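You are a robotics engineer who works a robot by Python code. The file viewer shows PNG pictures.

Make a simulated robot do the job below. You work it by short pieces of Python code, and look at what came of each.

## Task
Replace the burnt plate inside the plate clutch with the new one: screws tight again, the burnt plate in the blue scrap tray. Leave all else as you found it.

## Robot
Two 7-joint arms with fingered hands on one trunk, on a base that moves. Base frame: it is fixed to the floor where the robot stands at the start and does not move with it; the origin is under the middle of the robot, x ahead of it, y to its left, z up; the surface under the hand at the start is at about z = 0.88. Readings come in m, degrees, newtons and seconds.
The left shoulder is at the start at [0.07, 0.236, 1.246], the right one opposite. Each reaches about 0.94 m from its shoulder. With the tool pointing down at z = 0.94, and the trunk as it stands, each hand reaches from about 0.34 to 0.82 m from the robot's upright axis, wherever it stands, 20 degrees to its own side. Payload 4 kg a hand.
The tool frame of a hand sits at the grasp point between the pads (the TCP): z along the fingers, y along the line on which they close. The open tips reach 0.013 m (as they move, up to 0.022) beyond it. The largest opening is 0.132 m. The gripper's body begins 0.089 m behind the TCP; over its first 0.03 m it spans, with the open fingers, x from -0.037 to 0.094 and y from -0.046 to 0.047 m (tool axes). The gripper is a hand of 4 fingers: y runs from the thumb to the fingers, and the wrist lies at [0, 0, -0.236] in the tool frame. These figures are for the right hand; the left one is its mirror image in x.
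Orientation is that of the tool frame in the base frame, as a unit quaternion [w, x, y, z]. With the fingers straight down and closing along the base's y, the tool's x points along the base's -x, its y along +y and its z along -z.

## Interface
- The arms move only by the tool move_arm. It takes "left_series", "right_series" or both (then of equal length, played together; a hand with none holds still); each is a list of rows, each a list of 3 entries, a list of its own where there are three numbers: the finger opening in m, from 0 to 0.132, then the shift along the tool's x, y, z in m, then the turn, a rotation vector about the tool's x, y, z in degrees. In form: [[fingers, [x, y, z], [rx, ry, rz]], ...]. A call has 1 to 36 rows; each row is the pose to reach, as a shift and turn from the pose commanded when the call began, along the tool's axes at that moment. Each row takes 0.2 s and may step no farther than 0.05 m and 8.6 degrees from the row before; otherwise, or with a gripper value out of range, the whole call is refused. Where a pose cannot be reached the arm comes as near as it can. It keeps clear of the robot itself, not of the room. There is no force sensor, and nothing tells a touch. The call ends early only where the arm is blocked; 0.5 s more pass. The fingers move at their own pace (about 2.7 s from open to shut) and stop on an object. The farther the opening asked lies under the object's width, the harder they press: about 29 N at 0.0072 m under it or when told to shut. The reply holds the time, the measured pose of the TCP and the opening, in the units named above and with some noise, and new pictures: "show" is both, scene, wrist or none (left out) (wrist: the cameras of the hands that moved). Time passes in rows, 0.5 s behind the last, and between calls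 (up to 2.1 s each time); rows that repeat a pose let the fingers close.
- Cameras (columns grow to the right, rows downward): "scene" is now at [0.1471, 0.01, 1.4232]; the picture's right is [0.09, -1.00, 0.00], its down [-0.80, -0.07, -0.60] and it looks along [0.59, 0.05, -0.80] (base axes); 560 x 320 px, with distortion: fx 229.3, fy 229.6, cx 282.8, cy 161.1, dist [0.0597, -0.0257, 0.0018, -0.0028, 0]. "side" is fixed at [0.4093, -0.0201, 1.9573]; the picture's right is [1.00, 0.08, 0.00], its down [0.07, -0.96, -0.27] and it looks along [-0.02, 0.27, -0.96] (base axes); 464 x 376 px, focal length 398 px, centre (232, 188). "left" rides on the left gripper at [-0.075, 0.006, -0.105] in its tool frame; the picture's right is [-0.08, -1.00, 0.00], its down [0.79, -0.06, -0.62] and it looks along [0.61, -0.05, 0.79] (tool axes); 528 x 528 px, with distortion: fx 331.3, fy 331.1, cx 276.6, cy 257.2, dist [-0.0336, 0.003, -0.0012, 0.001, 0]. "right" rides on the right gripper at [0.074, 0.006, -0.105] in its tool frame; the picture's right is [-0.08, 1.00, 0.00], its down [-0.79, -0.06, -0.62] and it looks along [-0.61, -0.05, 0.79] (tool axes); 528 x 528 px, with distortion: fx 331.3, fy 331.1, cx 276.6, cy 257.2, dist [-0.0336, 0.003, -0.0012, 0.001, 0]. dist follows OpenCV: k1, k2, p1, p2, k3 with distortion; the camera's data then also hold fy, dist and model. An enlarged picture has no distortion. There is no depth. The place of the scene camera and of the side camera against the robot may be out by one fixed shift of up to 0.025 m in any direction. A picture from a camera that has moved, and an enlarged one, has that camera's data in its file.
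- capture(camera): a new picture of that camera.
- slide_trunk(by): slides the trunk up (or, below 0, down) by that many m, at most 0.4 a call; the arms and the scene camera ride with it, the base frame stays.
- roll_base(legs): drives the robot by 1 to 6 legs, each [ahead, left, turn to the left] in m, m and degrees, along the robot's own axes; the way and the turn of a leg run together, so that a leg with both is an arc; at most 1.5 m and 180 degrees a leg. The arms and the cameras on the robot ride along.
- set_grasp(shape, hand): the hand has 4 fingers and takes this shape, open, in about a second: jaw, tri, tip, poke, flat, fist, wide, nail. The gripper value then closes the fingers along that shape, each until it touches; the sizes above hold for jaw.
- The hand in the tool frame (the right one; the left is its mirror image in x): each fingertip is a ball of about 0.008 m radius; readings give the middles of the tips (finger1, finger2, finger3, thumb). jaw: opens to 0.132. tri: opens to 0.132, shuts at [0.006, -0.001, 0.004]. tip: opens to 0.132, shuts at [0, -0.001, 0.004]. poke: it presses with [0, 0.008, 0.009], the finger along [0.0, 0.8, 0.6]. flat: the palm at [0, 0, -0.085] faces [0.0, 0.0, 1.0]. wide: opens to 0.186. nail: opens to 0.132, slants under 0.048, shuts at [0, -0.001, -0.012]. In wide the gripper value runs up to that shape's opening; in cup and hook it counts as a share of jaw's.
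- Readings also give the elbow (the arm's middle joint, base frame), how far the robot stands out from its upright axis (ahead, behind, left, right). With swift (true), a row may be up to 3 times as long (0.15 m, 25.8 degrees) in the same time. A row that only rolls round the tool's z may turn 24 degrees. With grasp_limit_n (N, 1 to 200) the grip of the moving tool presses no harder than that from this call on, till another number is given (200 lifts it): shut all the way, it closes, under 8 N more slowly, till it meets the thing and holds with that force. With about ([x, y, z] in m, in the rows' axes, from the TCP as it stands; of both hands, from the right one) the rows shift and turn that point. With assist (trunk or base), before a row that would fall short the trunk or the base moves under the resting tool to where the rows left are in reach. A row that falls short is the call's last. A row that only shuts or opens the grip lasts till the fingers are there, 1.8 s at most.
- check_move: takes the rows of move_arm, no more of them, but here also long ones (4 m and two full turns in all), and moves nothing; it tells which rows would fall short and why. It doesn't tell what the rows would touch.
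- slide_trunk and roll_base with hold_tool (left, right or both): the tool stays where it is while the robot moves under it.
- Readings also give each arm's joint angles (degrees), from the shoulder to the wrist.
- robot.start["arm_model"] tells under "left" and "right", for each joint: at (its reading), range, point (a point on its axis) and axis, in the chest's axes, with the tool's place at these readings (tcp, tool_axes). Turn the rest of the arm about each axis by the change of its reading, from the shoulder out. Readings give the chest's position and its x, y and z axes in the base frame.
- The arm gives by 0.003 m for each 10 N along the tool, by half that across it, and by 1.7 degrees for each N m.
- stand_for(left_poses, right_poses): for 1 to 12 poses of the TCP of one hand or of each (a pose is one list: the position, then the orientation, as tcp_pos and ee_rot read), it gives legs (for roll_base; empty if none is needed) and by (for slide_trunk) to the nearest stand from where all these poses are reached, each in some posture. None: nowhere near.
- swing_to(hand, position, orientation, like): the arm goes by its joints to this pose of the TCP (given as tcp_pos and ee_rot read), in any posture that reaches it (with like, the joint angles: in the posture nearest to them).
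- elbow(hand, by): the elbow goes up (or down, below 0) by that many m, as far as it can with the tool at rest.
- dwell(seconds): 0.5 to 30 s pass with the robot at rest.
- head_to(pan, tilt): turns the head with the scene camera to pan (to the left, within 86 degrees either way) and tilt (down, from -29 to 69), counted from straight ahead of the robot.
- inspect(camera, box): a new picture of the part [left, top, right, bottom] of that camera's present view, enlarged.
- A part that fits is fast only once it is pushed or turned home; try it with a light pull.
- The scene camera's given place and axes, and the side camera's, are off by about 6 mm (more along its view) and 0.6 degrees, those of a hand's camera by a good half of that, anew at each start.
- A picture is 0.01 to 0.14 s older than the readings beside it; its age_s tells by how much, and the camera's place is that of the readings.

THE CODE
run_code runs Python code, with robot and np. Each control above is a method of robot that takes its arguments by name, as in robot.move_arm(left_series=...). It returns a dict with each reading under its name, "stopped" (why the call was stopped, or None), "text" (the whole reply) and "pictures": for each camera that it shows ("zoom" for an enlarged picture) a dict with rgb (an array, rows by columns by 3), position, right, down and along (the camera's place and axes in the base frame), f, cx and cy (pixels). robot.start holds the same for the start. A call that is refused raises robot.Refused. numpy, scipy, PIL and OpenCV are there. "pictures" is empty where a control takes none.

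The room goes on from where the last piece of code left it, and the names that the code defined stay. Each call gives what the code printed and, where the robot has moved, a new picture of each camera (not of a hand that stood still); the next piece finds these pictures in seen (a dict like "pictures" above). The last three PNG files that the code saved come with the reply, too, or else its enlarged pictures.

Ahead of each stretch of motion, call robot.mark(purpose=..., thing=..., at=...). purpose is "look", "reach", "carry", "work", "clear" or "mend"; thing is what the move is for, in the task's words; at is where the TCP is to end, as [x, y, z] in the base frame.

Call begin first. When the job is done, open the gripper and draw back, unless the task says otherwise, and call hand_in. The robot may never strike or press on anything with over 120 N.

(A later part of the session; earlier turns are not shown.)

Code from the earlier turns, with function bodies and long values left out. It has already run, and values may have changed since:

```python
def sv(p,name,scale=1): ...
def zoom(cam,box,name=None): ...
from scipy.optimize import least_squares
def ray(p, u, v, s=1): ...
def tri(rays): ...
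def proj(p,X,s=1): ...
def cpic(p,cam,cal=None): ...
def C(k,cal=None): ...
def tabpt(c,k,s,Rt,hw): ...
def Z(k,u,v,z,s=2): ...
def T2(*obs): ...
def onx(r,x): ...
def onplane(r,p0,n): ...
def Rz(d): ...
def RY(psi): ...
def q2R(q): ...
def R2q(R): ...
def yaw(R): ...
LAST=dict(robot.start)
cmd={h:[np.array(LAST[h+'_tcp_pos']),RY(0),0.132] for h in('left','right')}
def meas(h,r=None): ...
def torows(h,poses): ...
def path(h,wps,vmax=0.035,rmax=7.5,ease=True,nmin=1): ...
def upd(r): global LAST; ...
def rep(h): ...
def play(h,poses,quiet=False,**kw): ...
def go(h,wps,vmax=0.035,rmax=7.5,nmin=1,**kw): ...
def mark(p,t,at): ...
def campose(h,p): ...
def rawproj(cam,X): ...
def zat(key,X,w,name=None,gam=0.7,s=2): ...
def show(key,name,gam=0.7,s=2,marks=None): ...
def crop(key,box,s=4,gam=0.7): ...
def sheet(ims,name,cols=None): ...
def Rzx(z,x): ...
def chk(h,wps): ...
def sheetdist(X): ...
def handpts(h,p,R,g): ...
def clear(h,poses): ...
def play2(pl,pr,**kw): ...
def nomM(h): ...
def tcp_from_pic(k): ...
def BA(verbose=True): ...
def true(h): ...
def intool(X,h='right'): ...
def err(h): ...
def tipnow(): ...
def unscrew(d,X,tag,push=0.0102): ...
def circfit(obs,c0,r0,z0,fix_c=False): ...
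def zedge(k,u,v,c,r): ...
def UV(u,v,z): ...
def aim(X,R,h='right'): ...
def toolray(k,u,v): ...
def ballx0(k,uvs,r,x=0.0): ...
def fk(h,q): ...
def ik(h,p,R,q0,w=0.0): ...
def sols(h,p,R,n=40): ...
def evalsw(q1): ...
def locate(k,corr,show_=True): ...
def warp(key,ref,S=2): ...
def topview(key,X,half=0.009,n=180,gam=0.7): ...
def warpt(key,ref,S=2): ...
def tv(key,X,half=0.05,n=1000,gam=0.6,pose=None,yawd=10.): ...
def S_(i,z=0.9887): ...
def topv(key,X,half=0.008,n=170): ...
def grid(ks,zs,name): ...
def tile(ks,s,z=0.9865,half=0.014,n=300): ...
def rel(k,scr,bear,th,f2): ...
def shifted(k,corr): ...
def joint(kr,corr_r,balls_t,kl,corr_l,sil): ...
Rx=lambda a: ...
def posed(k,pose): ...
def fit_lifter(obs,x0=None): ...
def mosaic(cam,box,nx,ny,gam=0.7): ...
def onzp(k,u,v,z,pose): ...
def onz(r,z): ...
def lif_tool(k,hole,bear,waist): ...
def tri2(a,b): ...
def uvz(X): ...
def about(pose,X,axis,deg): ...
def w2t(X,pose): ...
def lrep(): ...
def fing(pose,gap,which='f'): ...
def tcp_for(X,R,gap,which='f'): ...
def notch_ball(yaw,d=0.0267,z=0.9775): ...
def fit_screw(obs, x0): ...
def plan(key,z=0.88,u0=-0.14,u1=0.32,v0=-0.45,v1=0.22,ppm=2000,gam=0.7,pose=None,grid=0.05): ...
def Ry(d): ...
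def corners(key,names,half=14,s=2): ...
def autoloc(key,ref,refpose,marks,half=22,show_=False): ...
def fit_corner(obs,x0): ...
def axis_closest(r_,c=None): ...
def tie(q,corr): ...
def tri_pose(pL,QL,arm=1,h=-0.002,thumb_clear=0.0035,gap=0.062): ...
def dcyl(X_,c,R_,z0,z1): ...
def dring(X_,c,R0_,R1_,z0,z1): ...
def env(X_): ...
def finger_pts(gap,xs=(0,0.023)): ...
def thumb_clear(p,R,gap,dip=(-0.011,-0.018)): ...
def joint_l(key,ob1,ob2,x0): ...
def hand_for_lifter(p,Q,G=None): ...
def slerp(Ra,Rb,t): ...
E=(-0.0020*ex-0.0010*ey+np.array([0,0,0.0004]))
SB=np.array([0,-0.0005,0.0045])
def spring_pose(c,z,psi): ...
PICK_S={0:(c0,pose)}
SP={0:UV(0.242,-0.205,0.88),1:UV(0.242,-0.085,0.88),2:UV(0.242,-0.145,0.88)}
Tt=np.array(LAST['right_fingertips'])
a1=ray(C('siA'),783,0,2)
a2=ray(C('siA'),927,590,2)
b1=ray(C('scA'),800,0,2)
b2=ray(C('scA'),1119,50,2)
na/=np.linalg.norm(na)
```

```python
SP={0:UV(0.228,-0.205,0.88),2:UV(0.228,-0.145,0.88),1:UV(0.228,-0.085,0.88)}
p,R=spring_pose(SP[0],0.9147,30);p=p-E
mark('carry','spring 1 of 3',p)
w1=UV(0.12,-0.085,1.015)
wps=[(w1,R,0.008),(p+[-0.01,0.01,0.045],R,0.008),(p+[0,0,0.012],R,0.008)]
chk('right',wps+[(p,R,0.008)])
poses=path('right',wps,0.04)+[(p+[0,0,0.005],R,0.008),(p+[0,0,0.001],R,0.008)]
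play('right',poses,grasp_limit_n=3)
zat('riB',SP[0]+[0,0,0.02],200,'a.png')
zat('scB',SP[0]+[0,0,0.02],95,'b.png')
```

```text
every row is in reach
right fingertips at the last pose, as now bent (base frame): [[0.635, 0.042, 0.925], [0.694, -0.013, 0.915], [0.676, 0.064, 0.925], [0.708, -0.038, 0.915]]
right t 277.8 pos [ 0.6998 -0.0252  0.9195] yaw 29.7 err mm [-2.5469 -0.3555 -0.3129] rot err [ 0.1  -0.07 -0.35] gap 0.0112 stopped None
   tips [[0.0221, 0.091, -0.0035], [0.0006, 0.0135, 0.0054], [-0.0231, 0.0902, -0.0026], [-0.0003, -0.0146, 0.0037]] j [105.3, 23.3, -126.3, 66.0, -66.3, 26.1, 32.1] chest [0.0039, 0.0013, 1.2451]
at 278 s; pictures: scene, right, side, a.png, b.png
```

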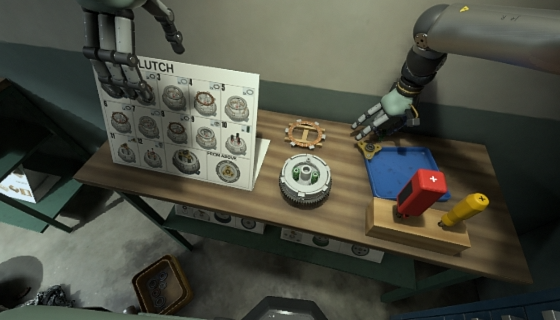

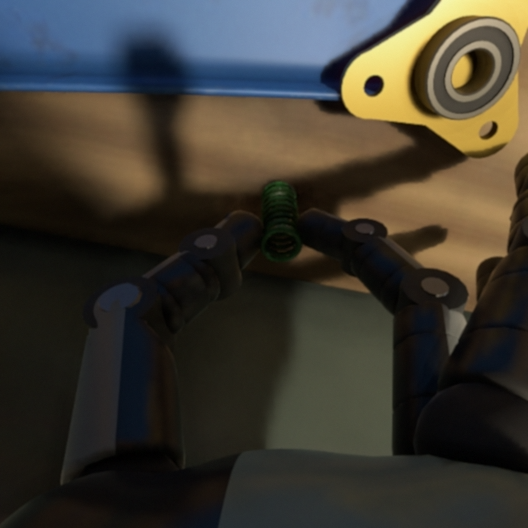

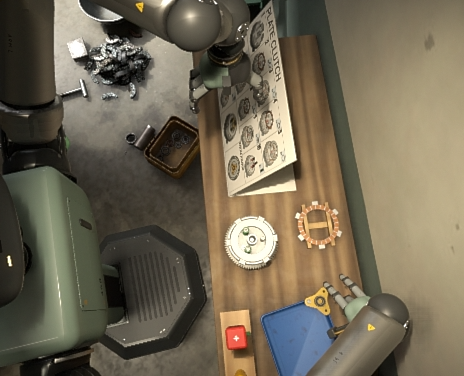

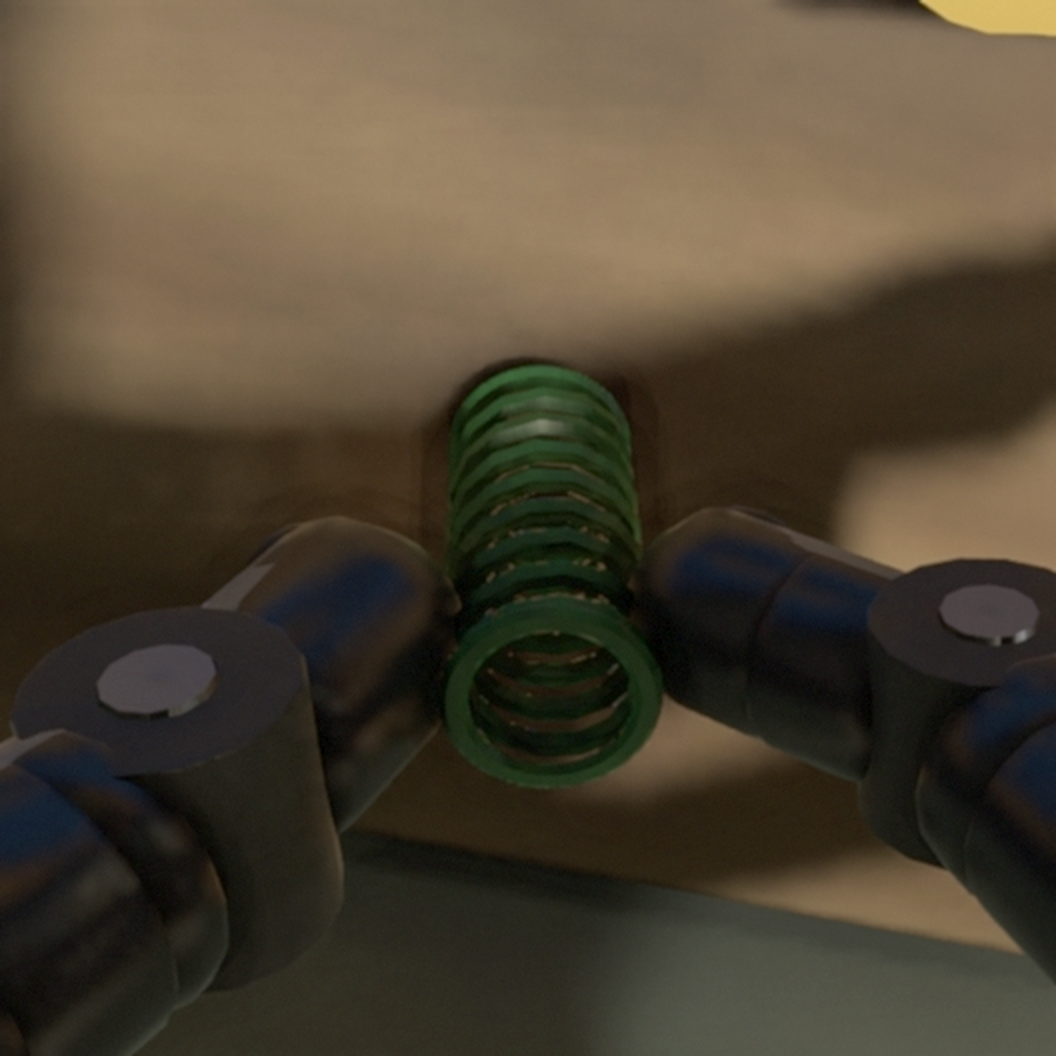

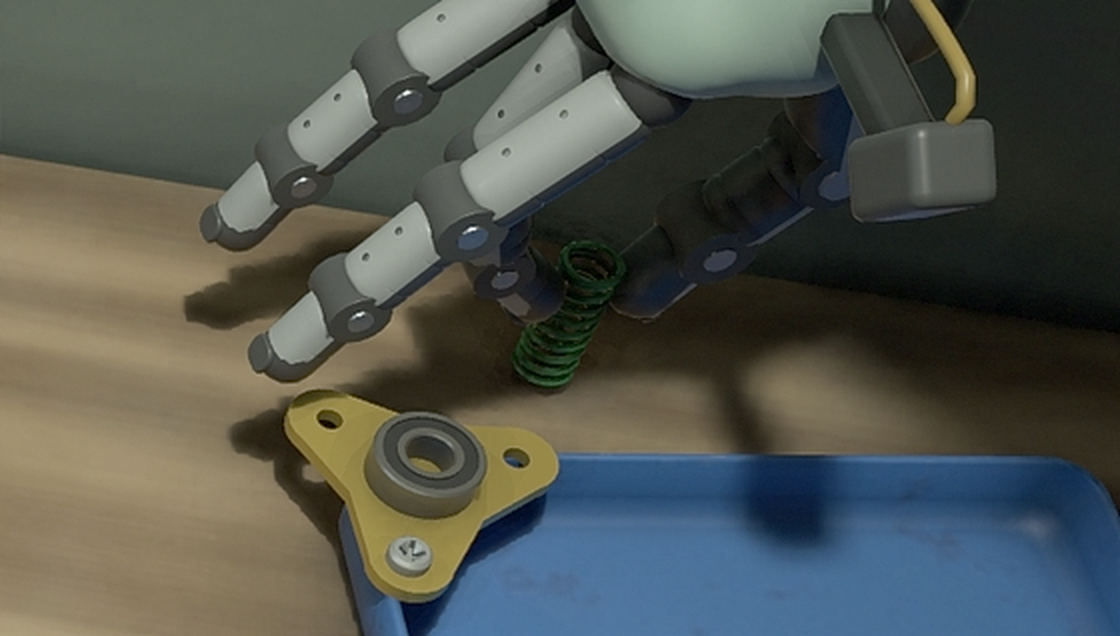

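```python
t=tri2(ray(C('riB'),552,692,2),ray(C('scB'),591,263,2));print(t)
print('top scene',uvz(Z('scB',591,263,0.922)),'bottom scene',uvz(Z('scB',543,366,0.881)))
print('top hand',uvz(Z('riB',552,692,0.922)),'bottom hand',uvz(Z('riB',538,432,0.883)))
```

```text
(array([ 0.7008, -0.0254,  0.9219]), 0.42)
top scene [ 227.6 -204.   922. ] bottom scene [ 228.2 -205.2  881. ]
top hand [ 228.6 -203.7  922. ] bottom hand [ 227.2 -203.9  883. ]
at 278 s; pictures: none, as the robot has not moved
```

```python
p,R=cmd['right'][0].copy(),cmd['right'][1]
p0=p-[0,0,0.0012]
PUT_S={0:(p0.copy(),R.copy())}
play('right',[(p0,R,0.008)],quiet=True)
mark('clear','spring 1 of 3',p0+[0,0,0.04])
play('right',[(p0,R,0.03)],quiet=True)
pk,Rk=spring_pose(S_(2),0.968,55);pk=pk-E
mark('reach','spring 2 of 3',pk)
wps=[(p0+[0,0,0.035],R,0.03),(UV(0.16,-0.15,0.985),RY(36)@Rx(-1.7),0.03),(pk+[0.015,-0.01,0.04],Rk,0.03),(pk+[0,0,0.022],Rk,0.03)]
go('right',wps,0.04)
zat('riC',S_(2,0.97),200,'a.png')
zat('scC',SP[0]+[0,0,0.02],95,'b.png')
```

```text
right t 282.8 pos [0.4292 0.1109 0.9956] yaw 54.9 err mm [-3.7397 -1.1484  1.4871] rot err [-0.02  0.01 -0.08] gap 0.028 stopped None
   tips [[0.0228, 0.1035, -0.0119], [-0.0001, 0.0235, 0.0056], [-0.0225, 0.1023, -0.0132], [-0.0006, -0.0254, 0.0041]] j [117.1, 16.3, -110.1, 112.8, -67.2, 19.9, 59.2] chest [0.004, 0.0018, 1.2456]
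at 283 s; pictures: scene, right, side, a.png, b.png
```

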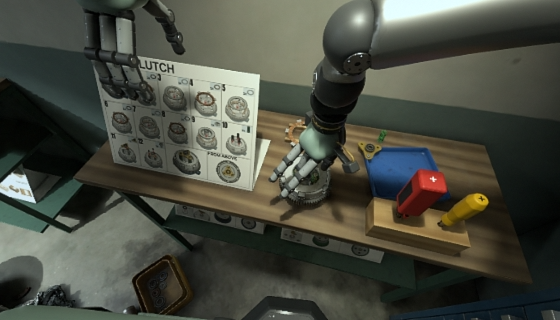

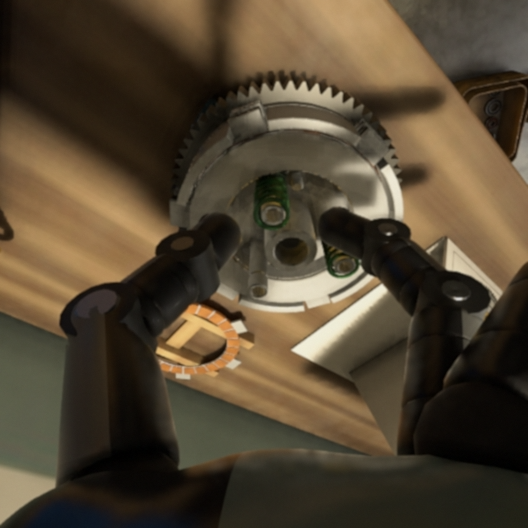

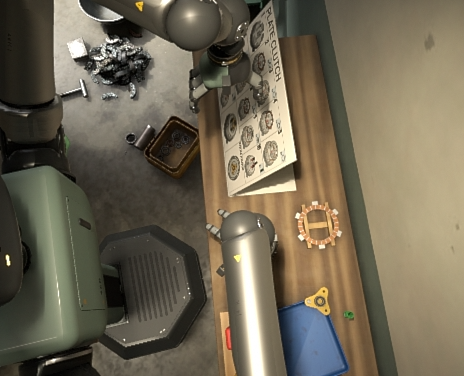

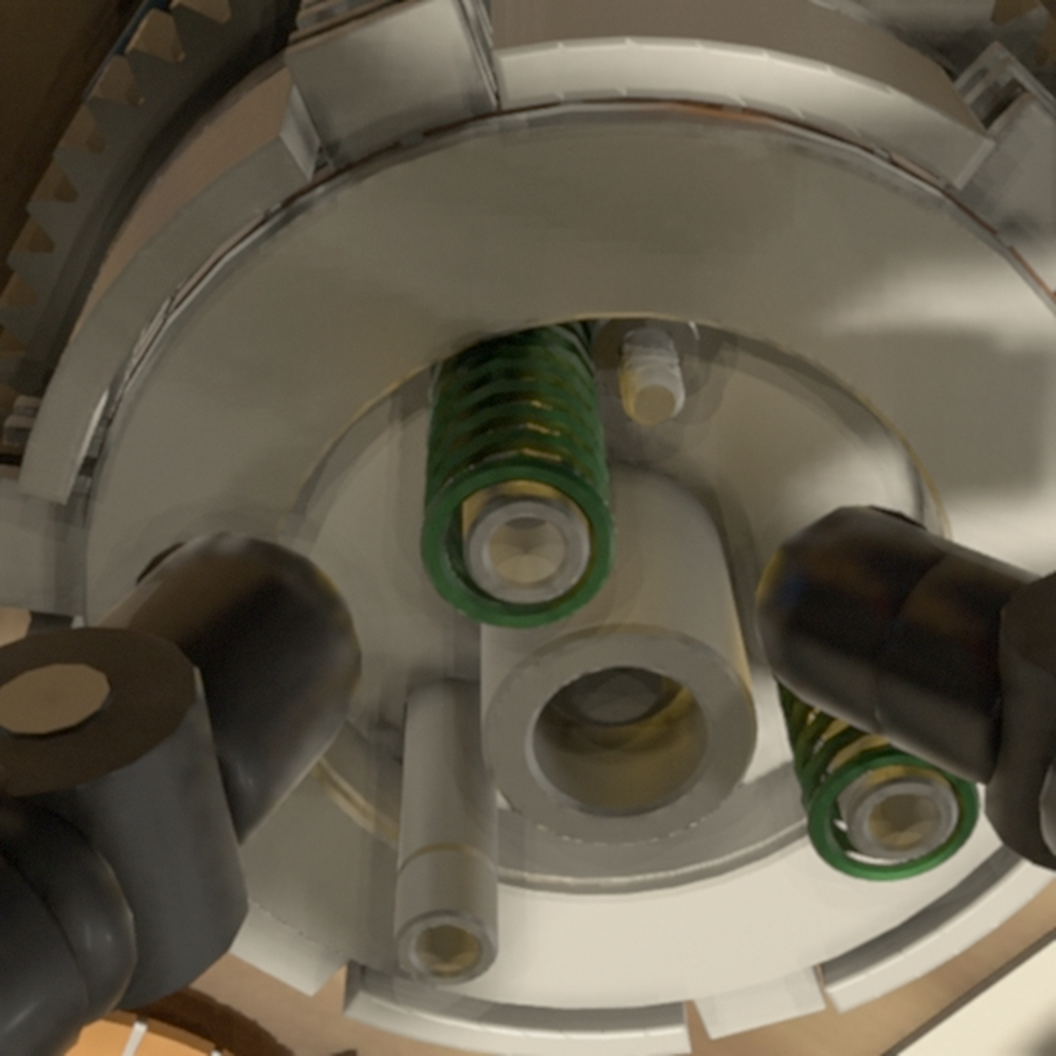

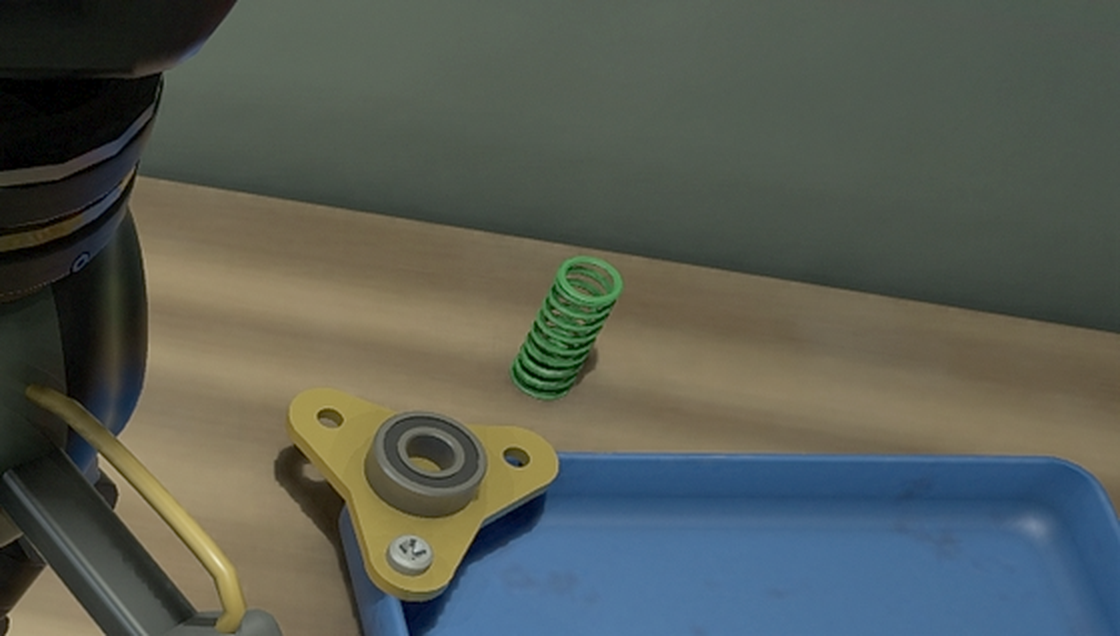

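```python
tp=locate('riC',[(S_(2,0.9753),527,550),(S_(0,0.9753),447,947),(S_(1,0.9753),900,816)])
print('true-cmd',(tp[0]-cmd['right'][0])*1000, E*1000)
q=posed('riC',tp)
sp2=onz(ray(q,518,545,2),0.9753);sp1=onz(ray(q,892,813,2),0.9753)
print(uvz(sp2),uvz(S_(2,.9753)),uvz(sp1),uvz(S_(1,.9753)),'hub',uvz(onz(ray(q,620,738,2),0.968)))
print('spring0',uvz(Z('scC',590,282,0.921)),uvz(Z('scC',543,375,0.881)), SB)
```

```text
locate: shift mm [0.0829 0.6441 1.1651] yaw -0.34 res [-0.7 -0.4  0.6 -0.9  0.2  1.3]
true-cmd [-4.3888 -1.8045  1.8538] [-1.796  -1.3321  0.4   ]
[-13.3 -24.2 975.3] [-13.4 -23.3 975.3] [-13.4  22.3 975.3] [-13.5  23.3 975.3] hub [  0.2   0.1 968. ]
spring0 [ 221.4 -203.9  921. ] [ 224.6 -205.1  881. ] [ 0.     -0.0005  0.0045]
at 283 s; pictures: none, as the robot has not moved
```

```python
E2=np.array([-0.0036,-0.0016,0.0013])
pk,Rk=spring_pose(sp2,0.968,55);pk=pk-E2
mark('reach','spring 2 of 3',pk)
play('right',[(pk+[0,0,0.012],Rk,0.03),(pk+[0,0,0.003],Rk,0.03),(pk,Rk,0.03)])
zat('riD',S_(2,0.97),200,'a.png')
```

```text
right t 283.8 pos [0.4337 0.111  0.9713] yaw 54.8 err mm [-1.2883 -0.5115  0.0871] rot err [ 0.07  0.06 -0.23] gap 0.028 stopped None
   tips [[0.0228, 0.1035, -0.0119], [-0.0001, 0.0235, 0.0056], [-0.0225, 0.1023, -0.0132], [-0.0006, -0.0254, 0.0041]] j [114.5, 15.9, -111.6, 112.0, -66.2, 17.1, 58.5] chest [0.004, 0.0017, 1.2456]
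at 284 s; pictures: scene, right, side, a.png
```

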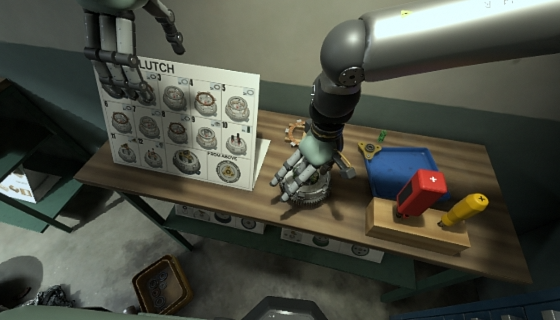

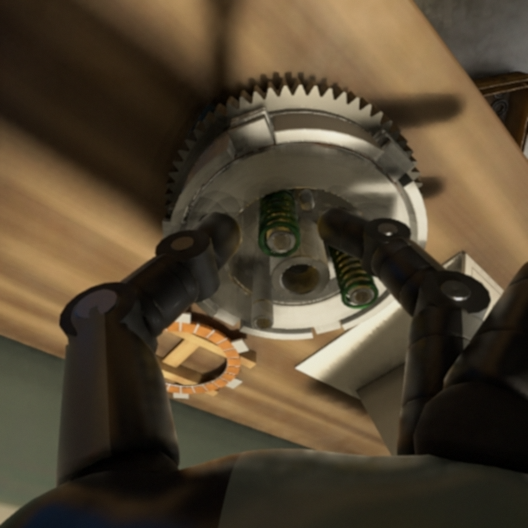

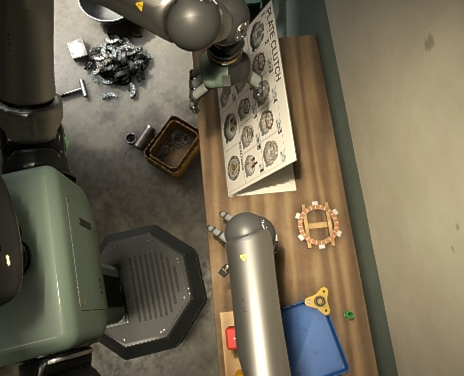

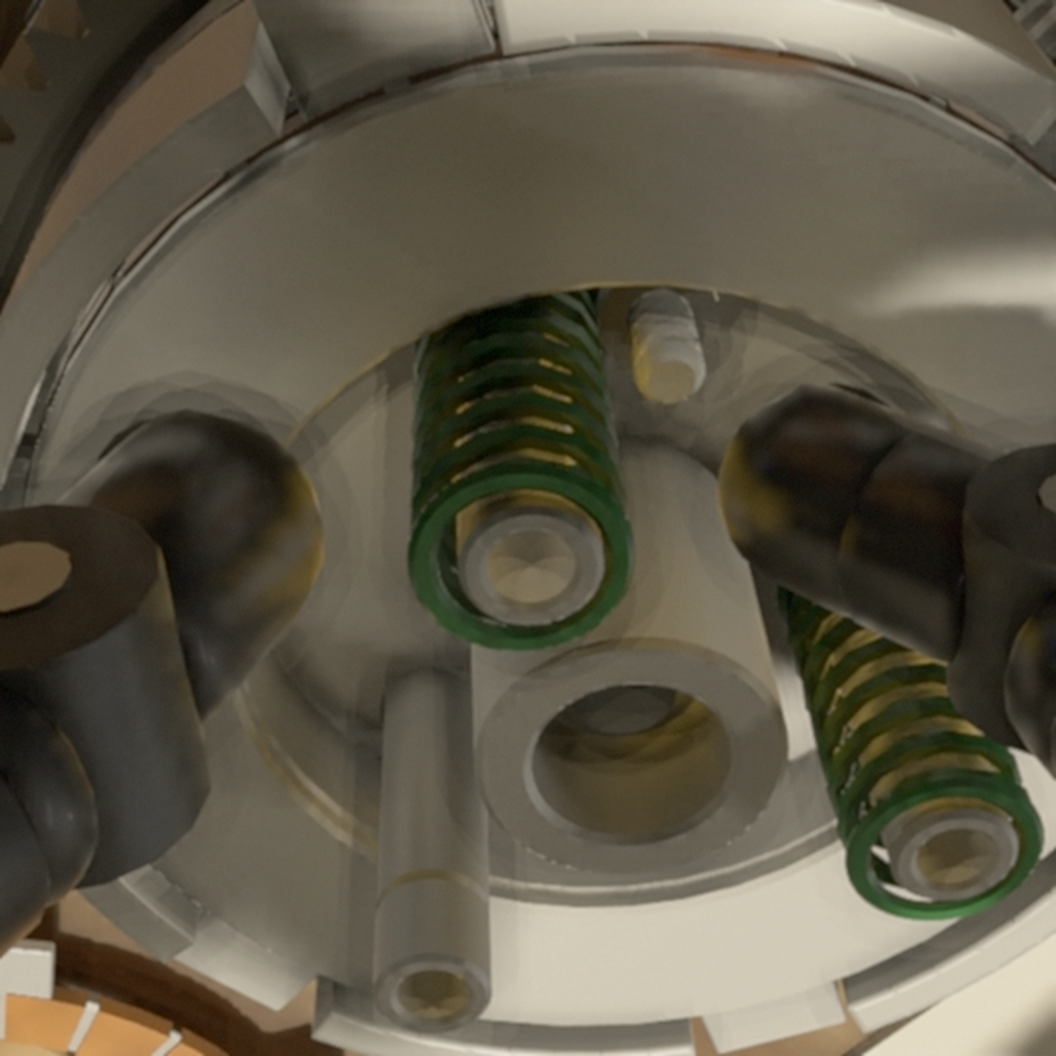

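```python
tp=locate('riD',[(S_(2,0.9753),533,565),(S_(0,0.9753),433,992),(S_(1,0.9753),953,853)])
print('true-cmd',(tp[0]-cmd['right'][0])*1000)
q=posed('riD',tp)
sp2=onz(ray(q,522,560,2),0.9753)
print('spring top in tool',w2t(sp2,tp),'at ball height',w2t(sp2-[0,0,0.0073],tp))
print('first spring was',w2t(S_(0,0.968),PICK_S[0][1]))
```

```text
locate: shift mm [-0.0595 -0.2287  0.9249] yaw -0.08 res [-0.7  0.2  0.2 -1.3  0.6  1.1]
true-cmd [-2.5644 -0.8086  0.3371]
spring top in tool [ 0.0012  0.0001 -0.0038] at ball height [ 0.0013 -0.0001  0.0035]
first spring was [-0.0015 -0.0004  0.0049]
at 284 s; pictures: none, as the robot has not moved
```

```python
pk=cmd['right'][0]+Rk@np.array([0.0011,0.0003,0]);
PICK_S[2]=((pk.copy(),Rk.copy()),(tp[0]+Rk@np.array([0.0011,0.0003,0]),tp[1]))
play('right',[(pk,Rk,0.022),(pk,Rk,0.014),(pk,Rk,0.008),(pk,Rk,0.008)],grasp_limit_n=3)
p,R=spring_pose(SP[2],0.9147,55);p=p-E
mark('carry','spring 2 of 3',p)
play('right',[(pk+[0,0,dz],Rk,0.008) for dz in (0.005,0.015,0.03,0.045,0.052)])
zat('riE',S_(2,1.0),200,'a.png')
zat('scE',S_(2,0.99),95,'b.png')
```

```text
right t 285.7 pos [0.4327 0.1104 0.972 ] yaw 54.9 err mm [-1.4117 -0.3824  0.7782] rot err [ 0.13 -0.04 -0.08] gap 0.0162 stopped None
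   tips [[0.0226, 0.0911, -0.0046], [-0.0004, 0.0146, 0.0047], [-0.0236, 0.0915, -0.0042], [0.0002, -0.0167, 0.003]] j [114.5, 16.0, -111.6, 112.2, -66.2, 17.1, 58.6] chest [0.0039, 0.0018, 1.2456]
right t 287.0 pos [0.4327 0.1112 1.0249] yaw 54.9 err mm [-1.4117  0.4176  1.6782] rot err [ 0.18 -0.14 -0.08] gap 0.0161 stopped None
   tips [[0.0232, 0.0908, -0.003], [-0.0004, 0.0146, 0.0047], [-0.0236, 0.0915, -0.0042], [0.0002, -0.0167, 0.003]] j [119.8, 17.0, -108.6, 112.1, -68.8, 23.5, 58.3] chest [0.0033, 0.0014, 1.247]
at 287 s; pictures: scene, right, side, a.png, b.png
```

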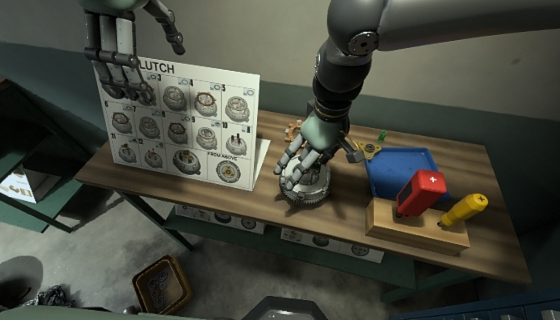

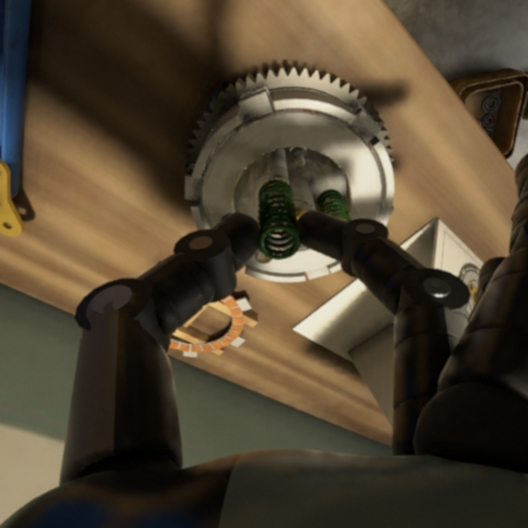

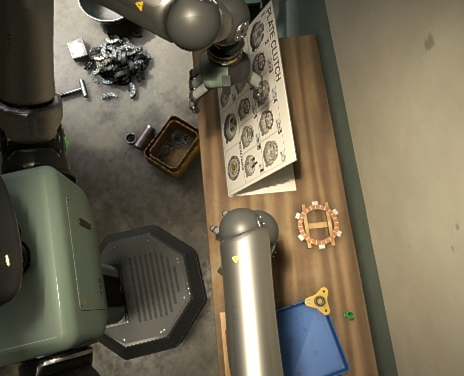

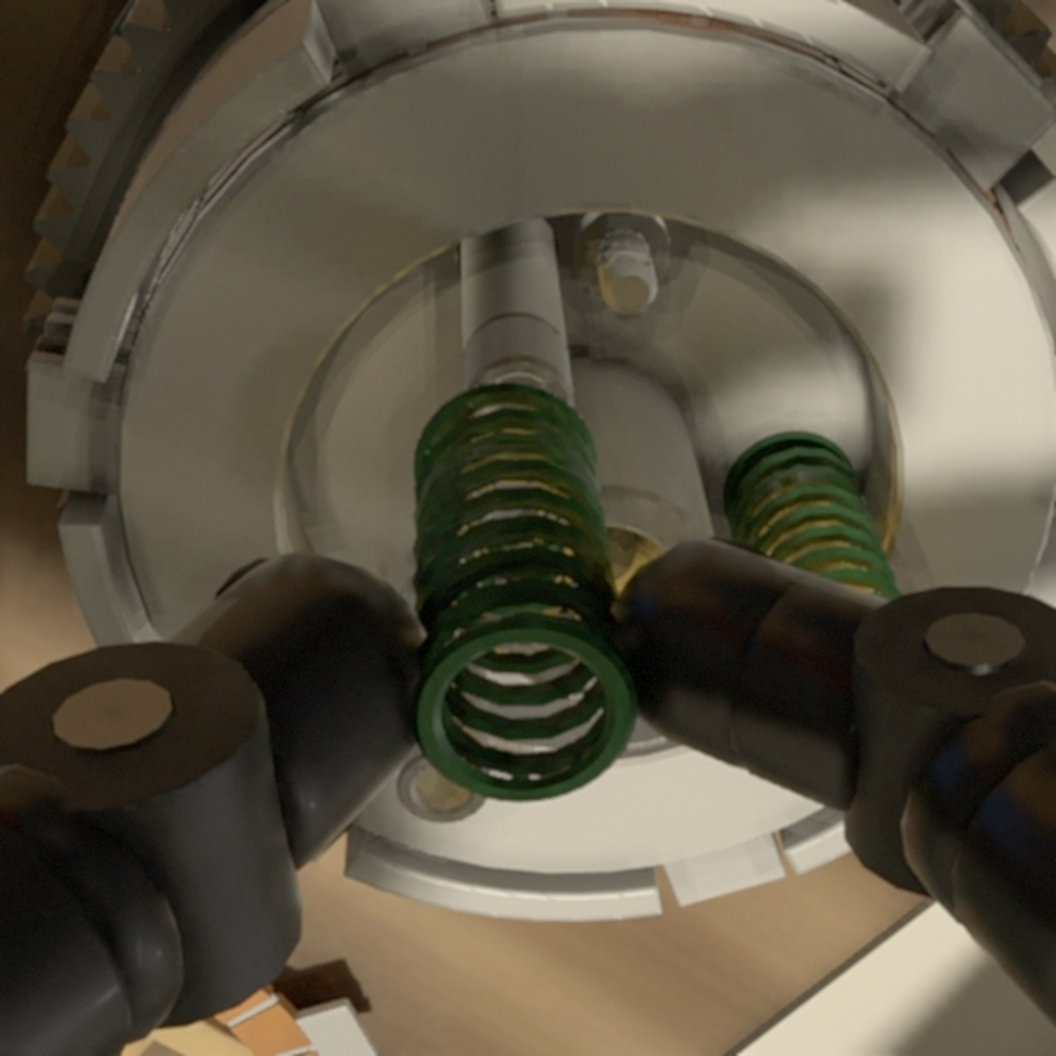

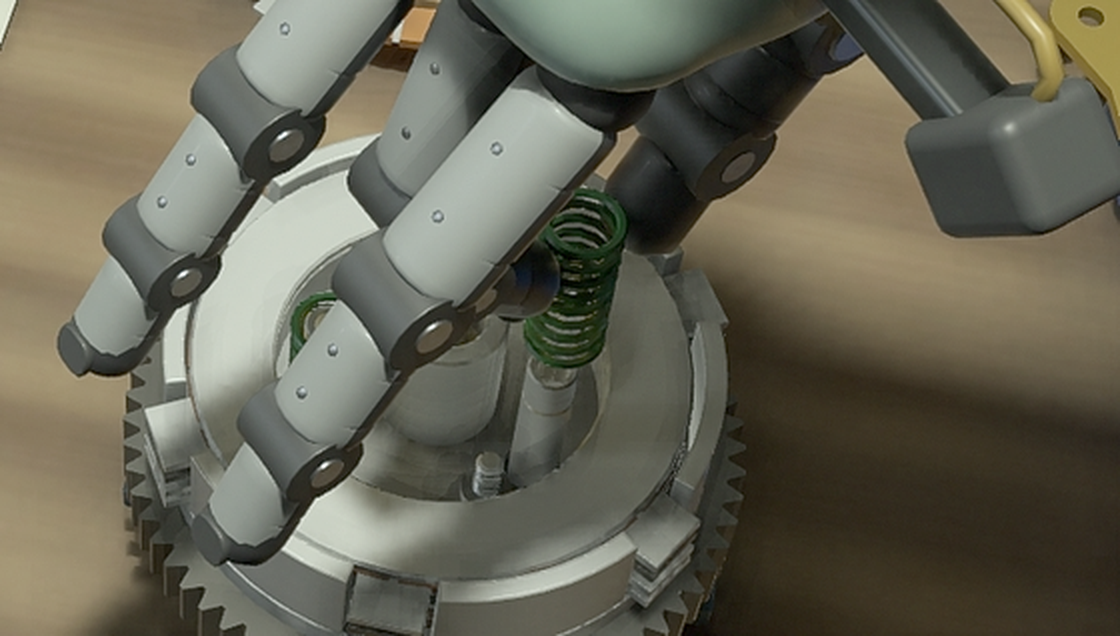

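```python
def spring_in_hand(k,top,bot_edge):
    # top: centre pixel of the top ring + its half width in px ; bot_edge: pixel of the bottom ring's near edge
    o,d=toolray(k,top[0],top[1]);f=C(k)['f']*2
    dist=0.0082*f/top[2];X=o+d*dist
    o2,d2=toolray(k,*bot_edge)
    # bottom near edge: 0.0413 along the axis and 0.0082 toward the camera
    def g(x):
        a=np.array([x[0],x[1],1]);a/=np.linalg.norm(a);n=np.array([1,0,0.])-a*a[0];n/=np.linalg.norm(n)
        return np.cross(d2,X+a*0.0413+n*0.0082-o2)*1000
    s=least_squares(g,[0,0]);a=np.array([s.x[0],s.x[1],1]);a/=np.linalg.norm(a)
    return X,a
X,a=spring_in_hand('riE',(527,713,110),(507,384));print(X*1000,a,'world axis',Rk@a)
X,a=spring_in_hand('riB',(552,692,111),(536,364));print(X*1000,a,'world axis',PUT_S[0][1]@a)
print(tri2(ray(C('riE'),527,713,2),ray(C('scE'),586,224,2)),meas('right')[0])
print(Z('scE',586,224,1.028),Z('scE',565,331,0.987))
```

```text
[-1.5282  0.0726 -1.4082] [-0.0219 -0.0265  0.9994] world axis [ 0.01    0.0197 -0.9998]
[-1.2436  0.6331 -2.558 ] [-0.0341 -0.0154  0.9993] world axis [ 0.0224  0.0294 -0.9993]
(array([0.4321, 0.1102, 1.0242]), 1.4) [0.4327 0.1112 1.0249]
[0.4278 0.109  1.028 ] [0.4309 0.1092 0.987 ]
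at 287 s; pictures: none, as the robot has not moved
```

```python
p,R=spring_pose(SP[2],0.9147,55);p=p-E;p[2]=0.9197
w1=UV(0.11,-0.075,1.015)
wps=[(w1,R,0.008),(p+[-0.012,0.004,0.045],R,0.008),(p+[0,0,0.012],R,0.008)]
poses=path('right',wps,0.04)+[(p+[0,0,0.005],R,0.008),(p+[0,0,0.0015],R,0.008),(p,R,0.008)]
play('right',poses,grasp_limit_n=3)
PUT_S[2]=(p.copy(),R.copy())
zat('riF',SP[2]+[0,0,0.02],200,'a.png')
zat('scF',SP[2]+[0,0,0.02],95,'b.png')
```

```text
right t 289.9 pos [0.6903 0.0323 0.9209] yaw 54.9 err mm [-1.5111 -1.8369  1.2   ] rot err [ 0.13 -0.04 -0.08] gap 0.0161 stopped None
   tips [[0.0232, 0.0908, -0.003], [-0.0004, 0.0146, 0.0047], [-0.0232, 0.0916, -0.0027], [0.0002, -0.0167, 0.003]] j [104.2, 15.1, -126.2, 60.9, -66.8, 28.8, 10.4] chest [0.0041, 0.0023, 1.2445]
at 290 s; pictures: scene, right, side, a.png, b.png
```

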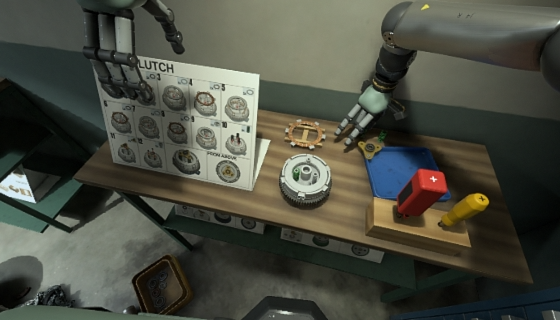

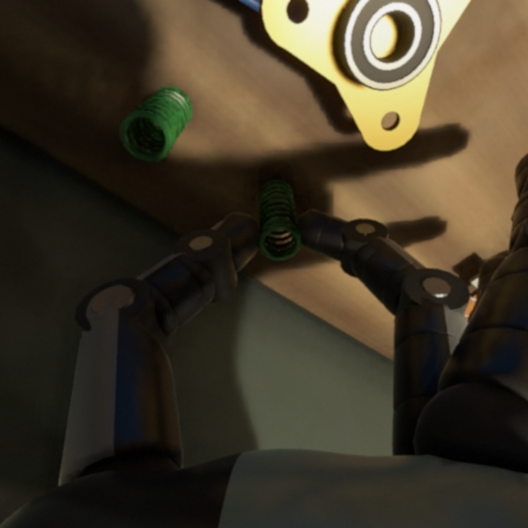

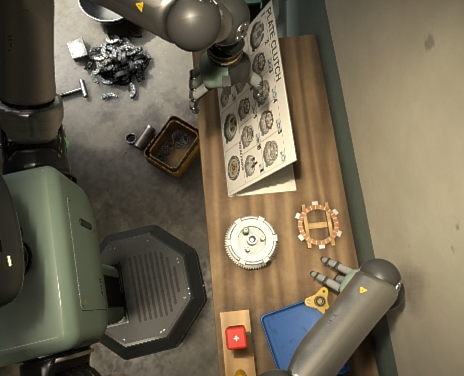

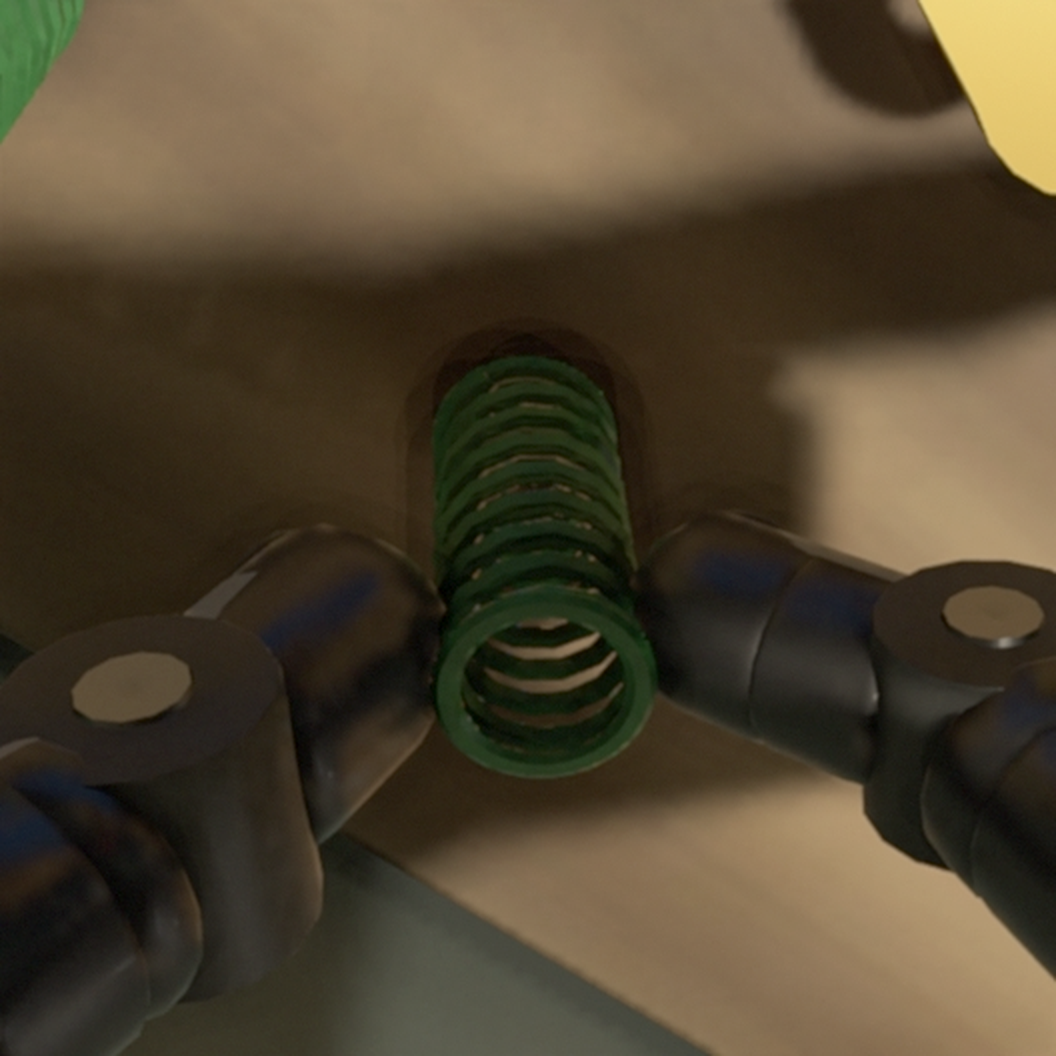

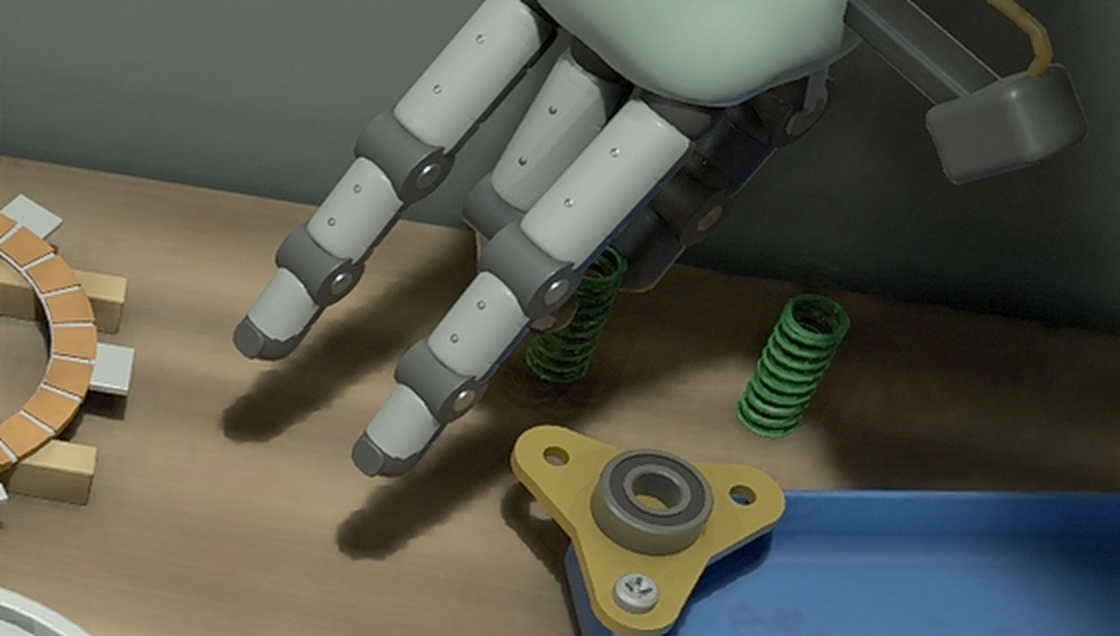

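```python
zat('riG',SP[0]+[0,0,0.03],160,'a.png')
```

```text
at 290 s; pictures: a.png
```

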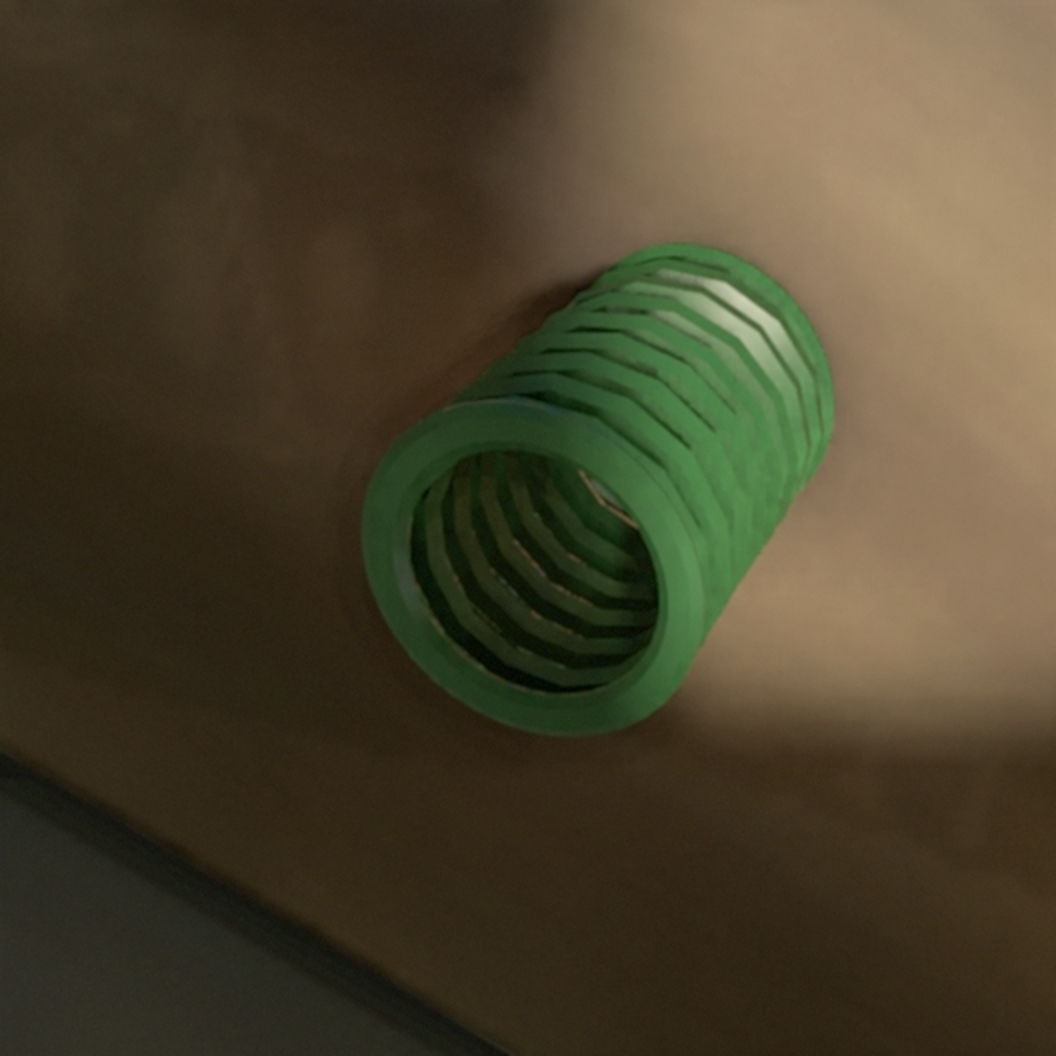

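```python
t0=tri2(ray(C('riG'),535,570,2),ray(C('scF'),816,317,2));print(uvz(t0[0]),t0[1])
t2=tri2(ray(C('riF'),545,683,2),ray(C('scF'),595,266,2));print(uvz(t2[0]),t2[1])
b0=tri2(ray(C('riG'),700,378,2),ray(C('scF'),768,412,2));print(uvz(b0[0]),b0[1])
b2=tri2(ray(C('riF'),527,435,2),ray(C('scF'),557,359,2));print(uvz(b2[0]),b2[1])
```

```text
[ 225.2 -204.3  918.7] 0.6
[ 226.  -146.   923.8] 0.97
[ 225.4 -204.5  880.8] 0.55
[ 226.2 -146.3  886.3] 0.31
at 290 s; pictures: none, as the robot has not moved
```

```python
p,R=PUT_S[2];p=p-[0,0,0.0047];PUT_S[2]=(p.copy(),R.copy())
play('right',[(p+[0,0,0.0015],R,0.008),(p,R,0.008)],quiet=True)
mark('clear','spring 2 of 3',p+[0,0,0.04])
play('right',[(p,R,0.03)],quiet=True)
pk,Rk=spring_pose(S_(1),0.968,105);pk=pk-E
mark('reach','spring 3 of 3',pk)
wps=[(p+[0,0,0.035],R,0.03),(UV(0.15,-0.09,0.99),RY(70)@Rx(-1.7),0.03),(pk+[0.015,-0.008,0.04],Rk,0.03),(pk+[0,0,0.016],Rk,0.03),(pk+[0,0,0.004],Rk,0.03)]
print([ (thumb_clear(pk,Rk,0.03)), env(fing((pk,Rk),0.03))], clear('right',[(pk,Rk,0.03),(pk+[0,0,0.05],Rk,0.03)]))
chk('right',wps)
```

```text
[(np.float64(6.6), 'flange', np.float64(8.8)), ('sp1', np.float64(0.012741299207389733))] 0.08492487112908077
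every row is in reach
right fingertips at the last pose, as now bent (base frame): [[0.331, 0.109, 0.992], [0.401, 0.152, 0.972], [0.322, 0.154, 0.989], [0.446, 0.164, 0.973]]
at 292 s; pictures: scene, right, side
```

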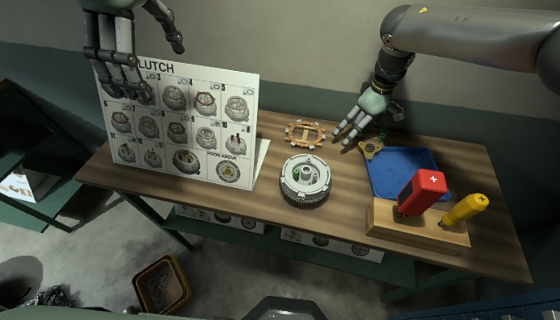

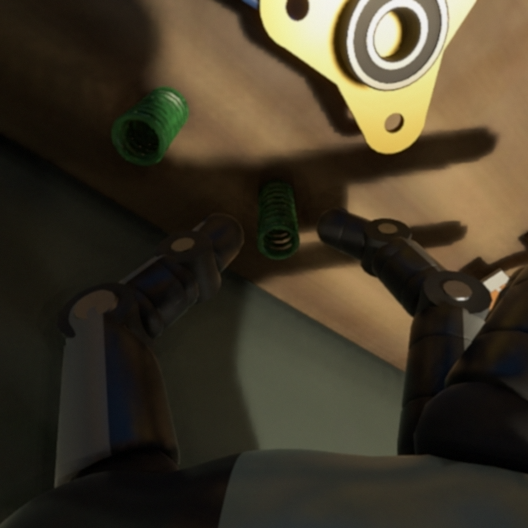

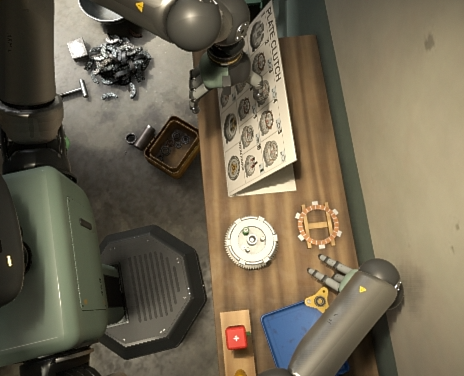

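```python
go('right',wps,0.04)
zat('riH',UV(0,0.005,0.97),200,'a.png')
```

```text
right t 294.9 pos [0.4239 0.1568 0.9793] yaw 105.0 err mm [-0.8152 -0.8137  3.1871] rot err [ 0.07 -0.06 -0.05] gap 0.0305 stopped None
   tips [[0.0232, 0.1026, -0.0114], [0.0005, 0.0228, 0.0053], [-0.0223, 0.1002, -0.0088], [0.0002, -0.0238, 0.0037]] j [114.9, 7.3, -110.6, 104.4, -66.9, 21.1, 9.8] chest [0.0037, 0.0026, 1.2444]
at 295 s; pictures: scene, right, side, a.png
```

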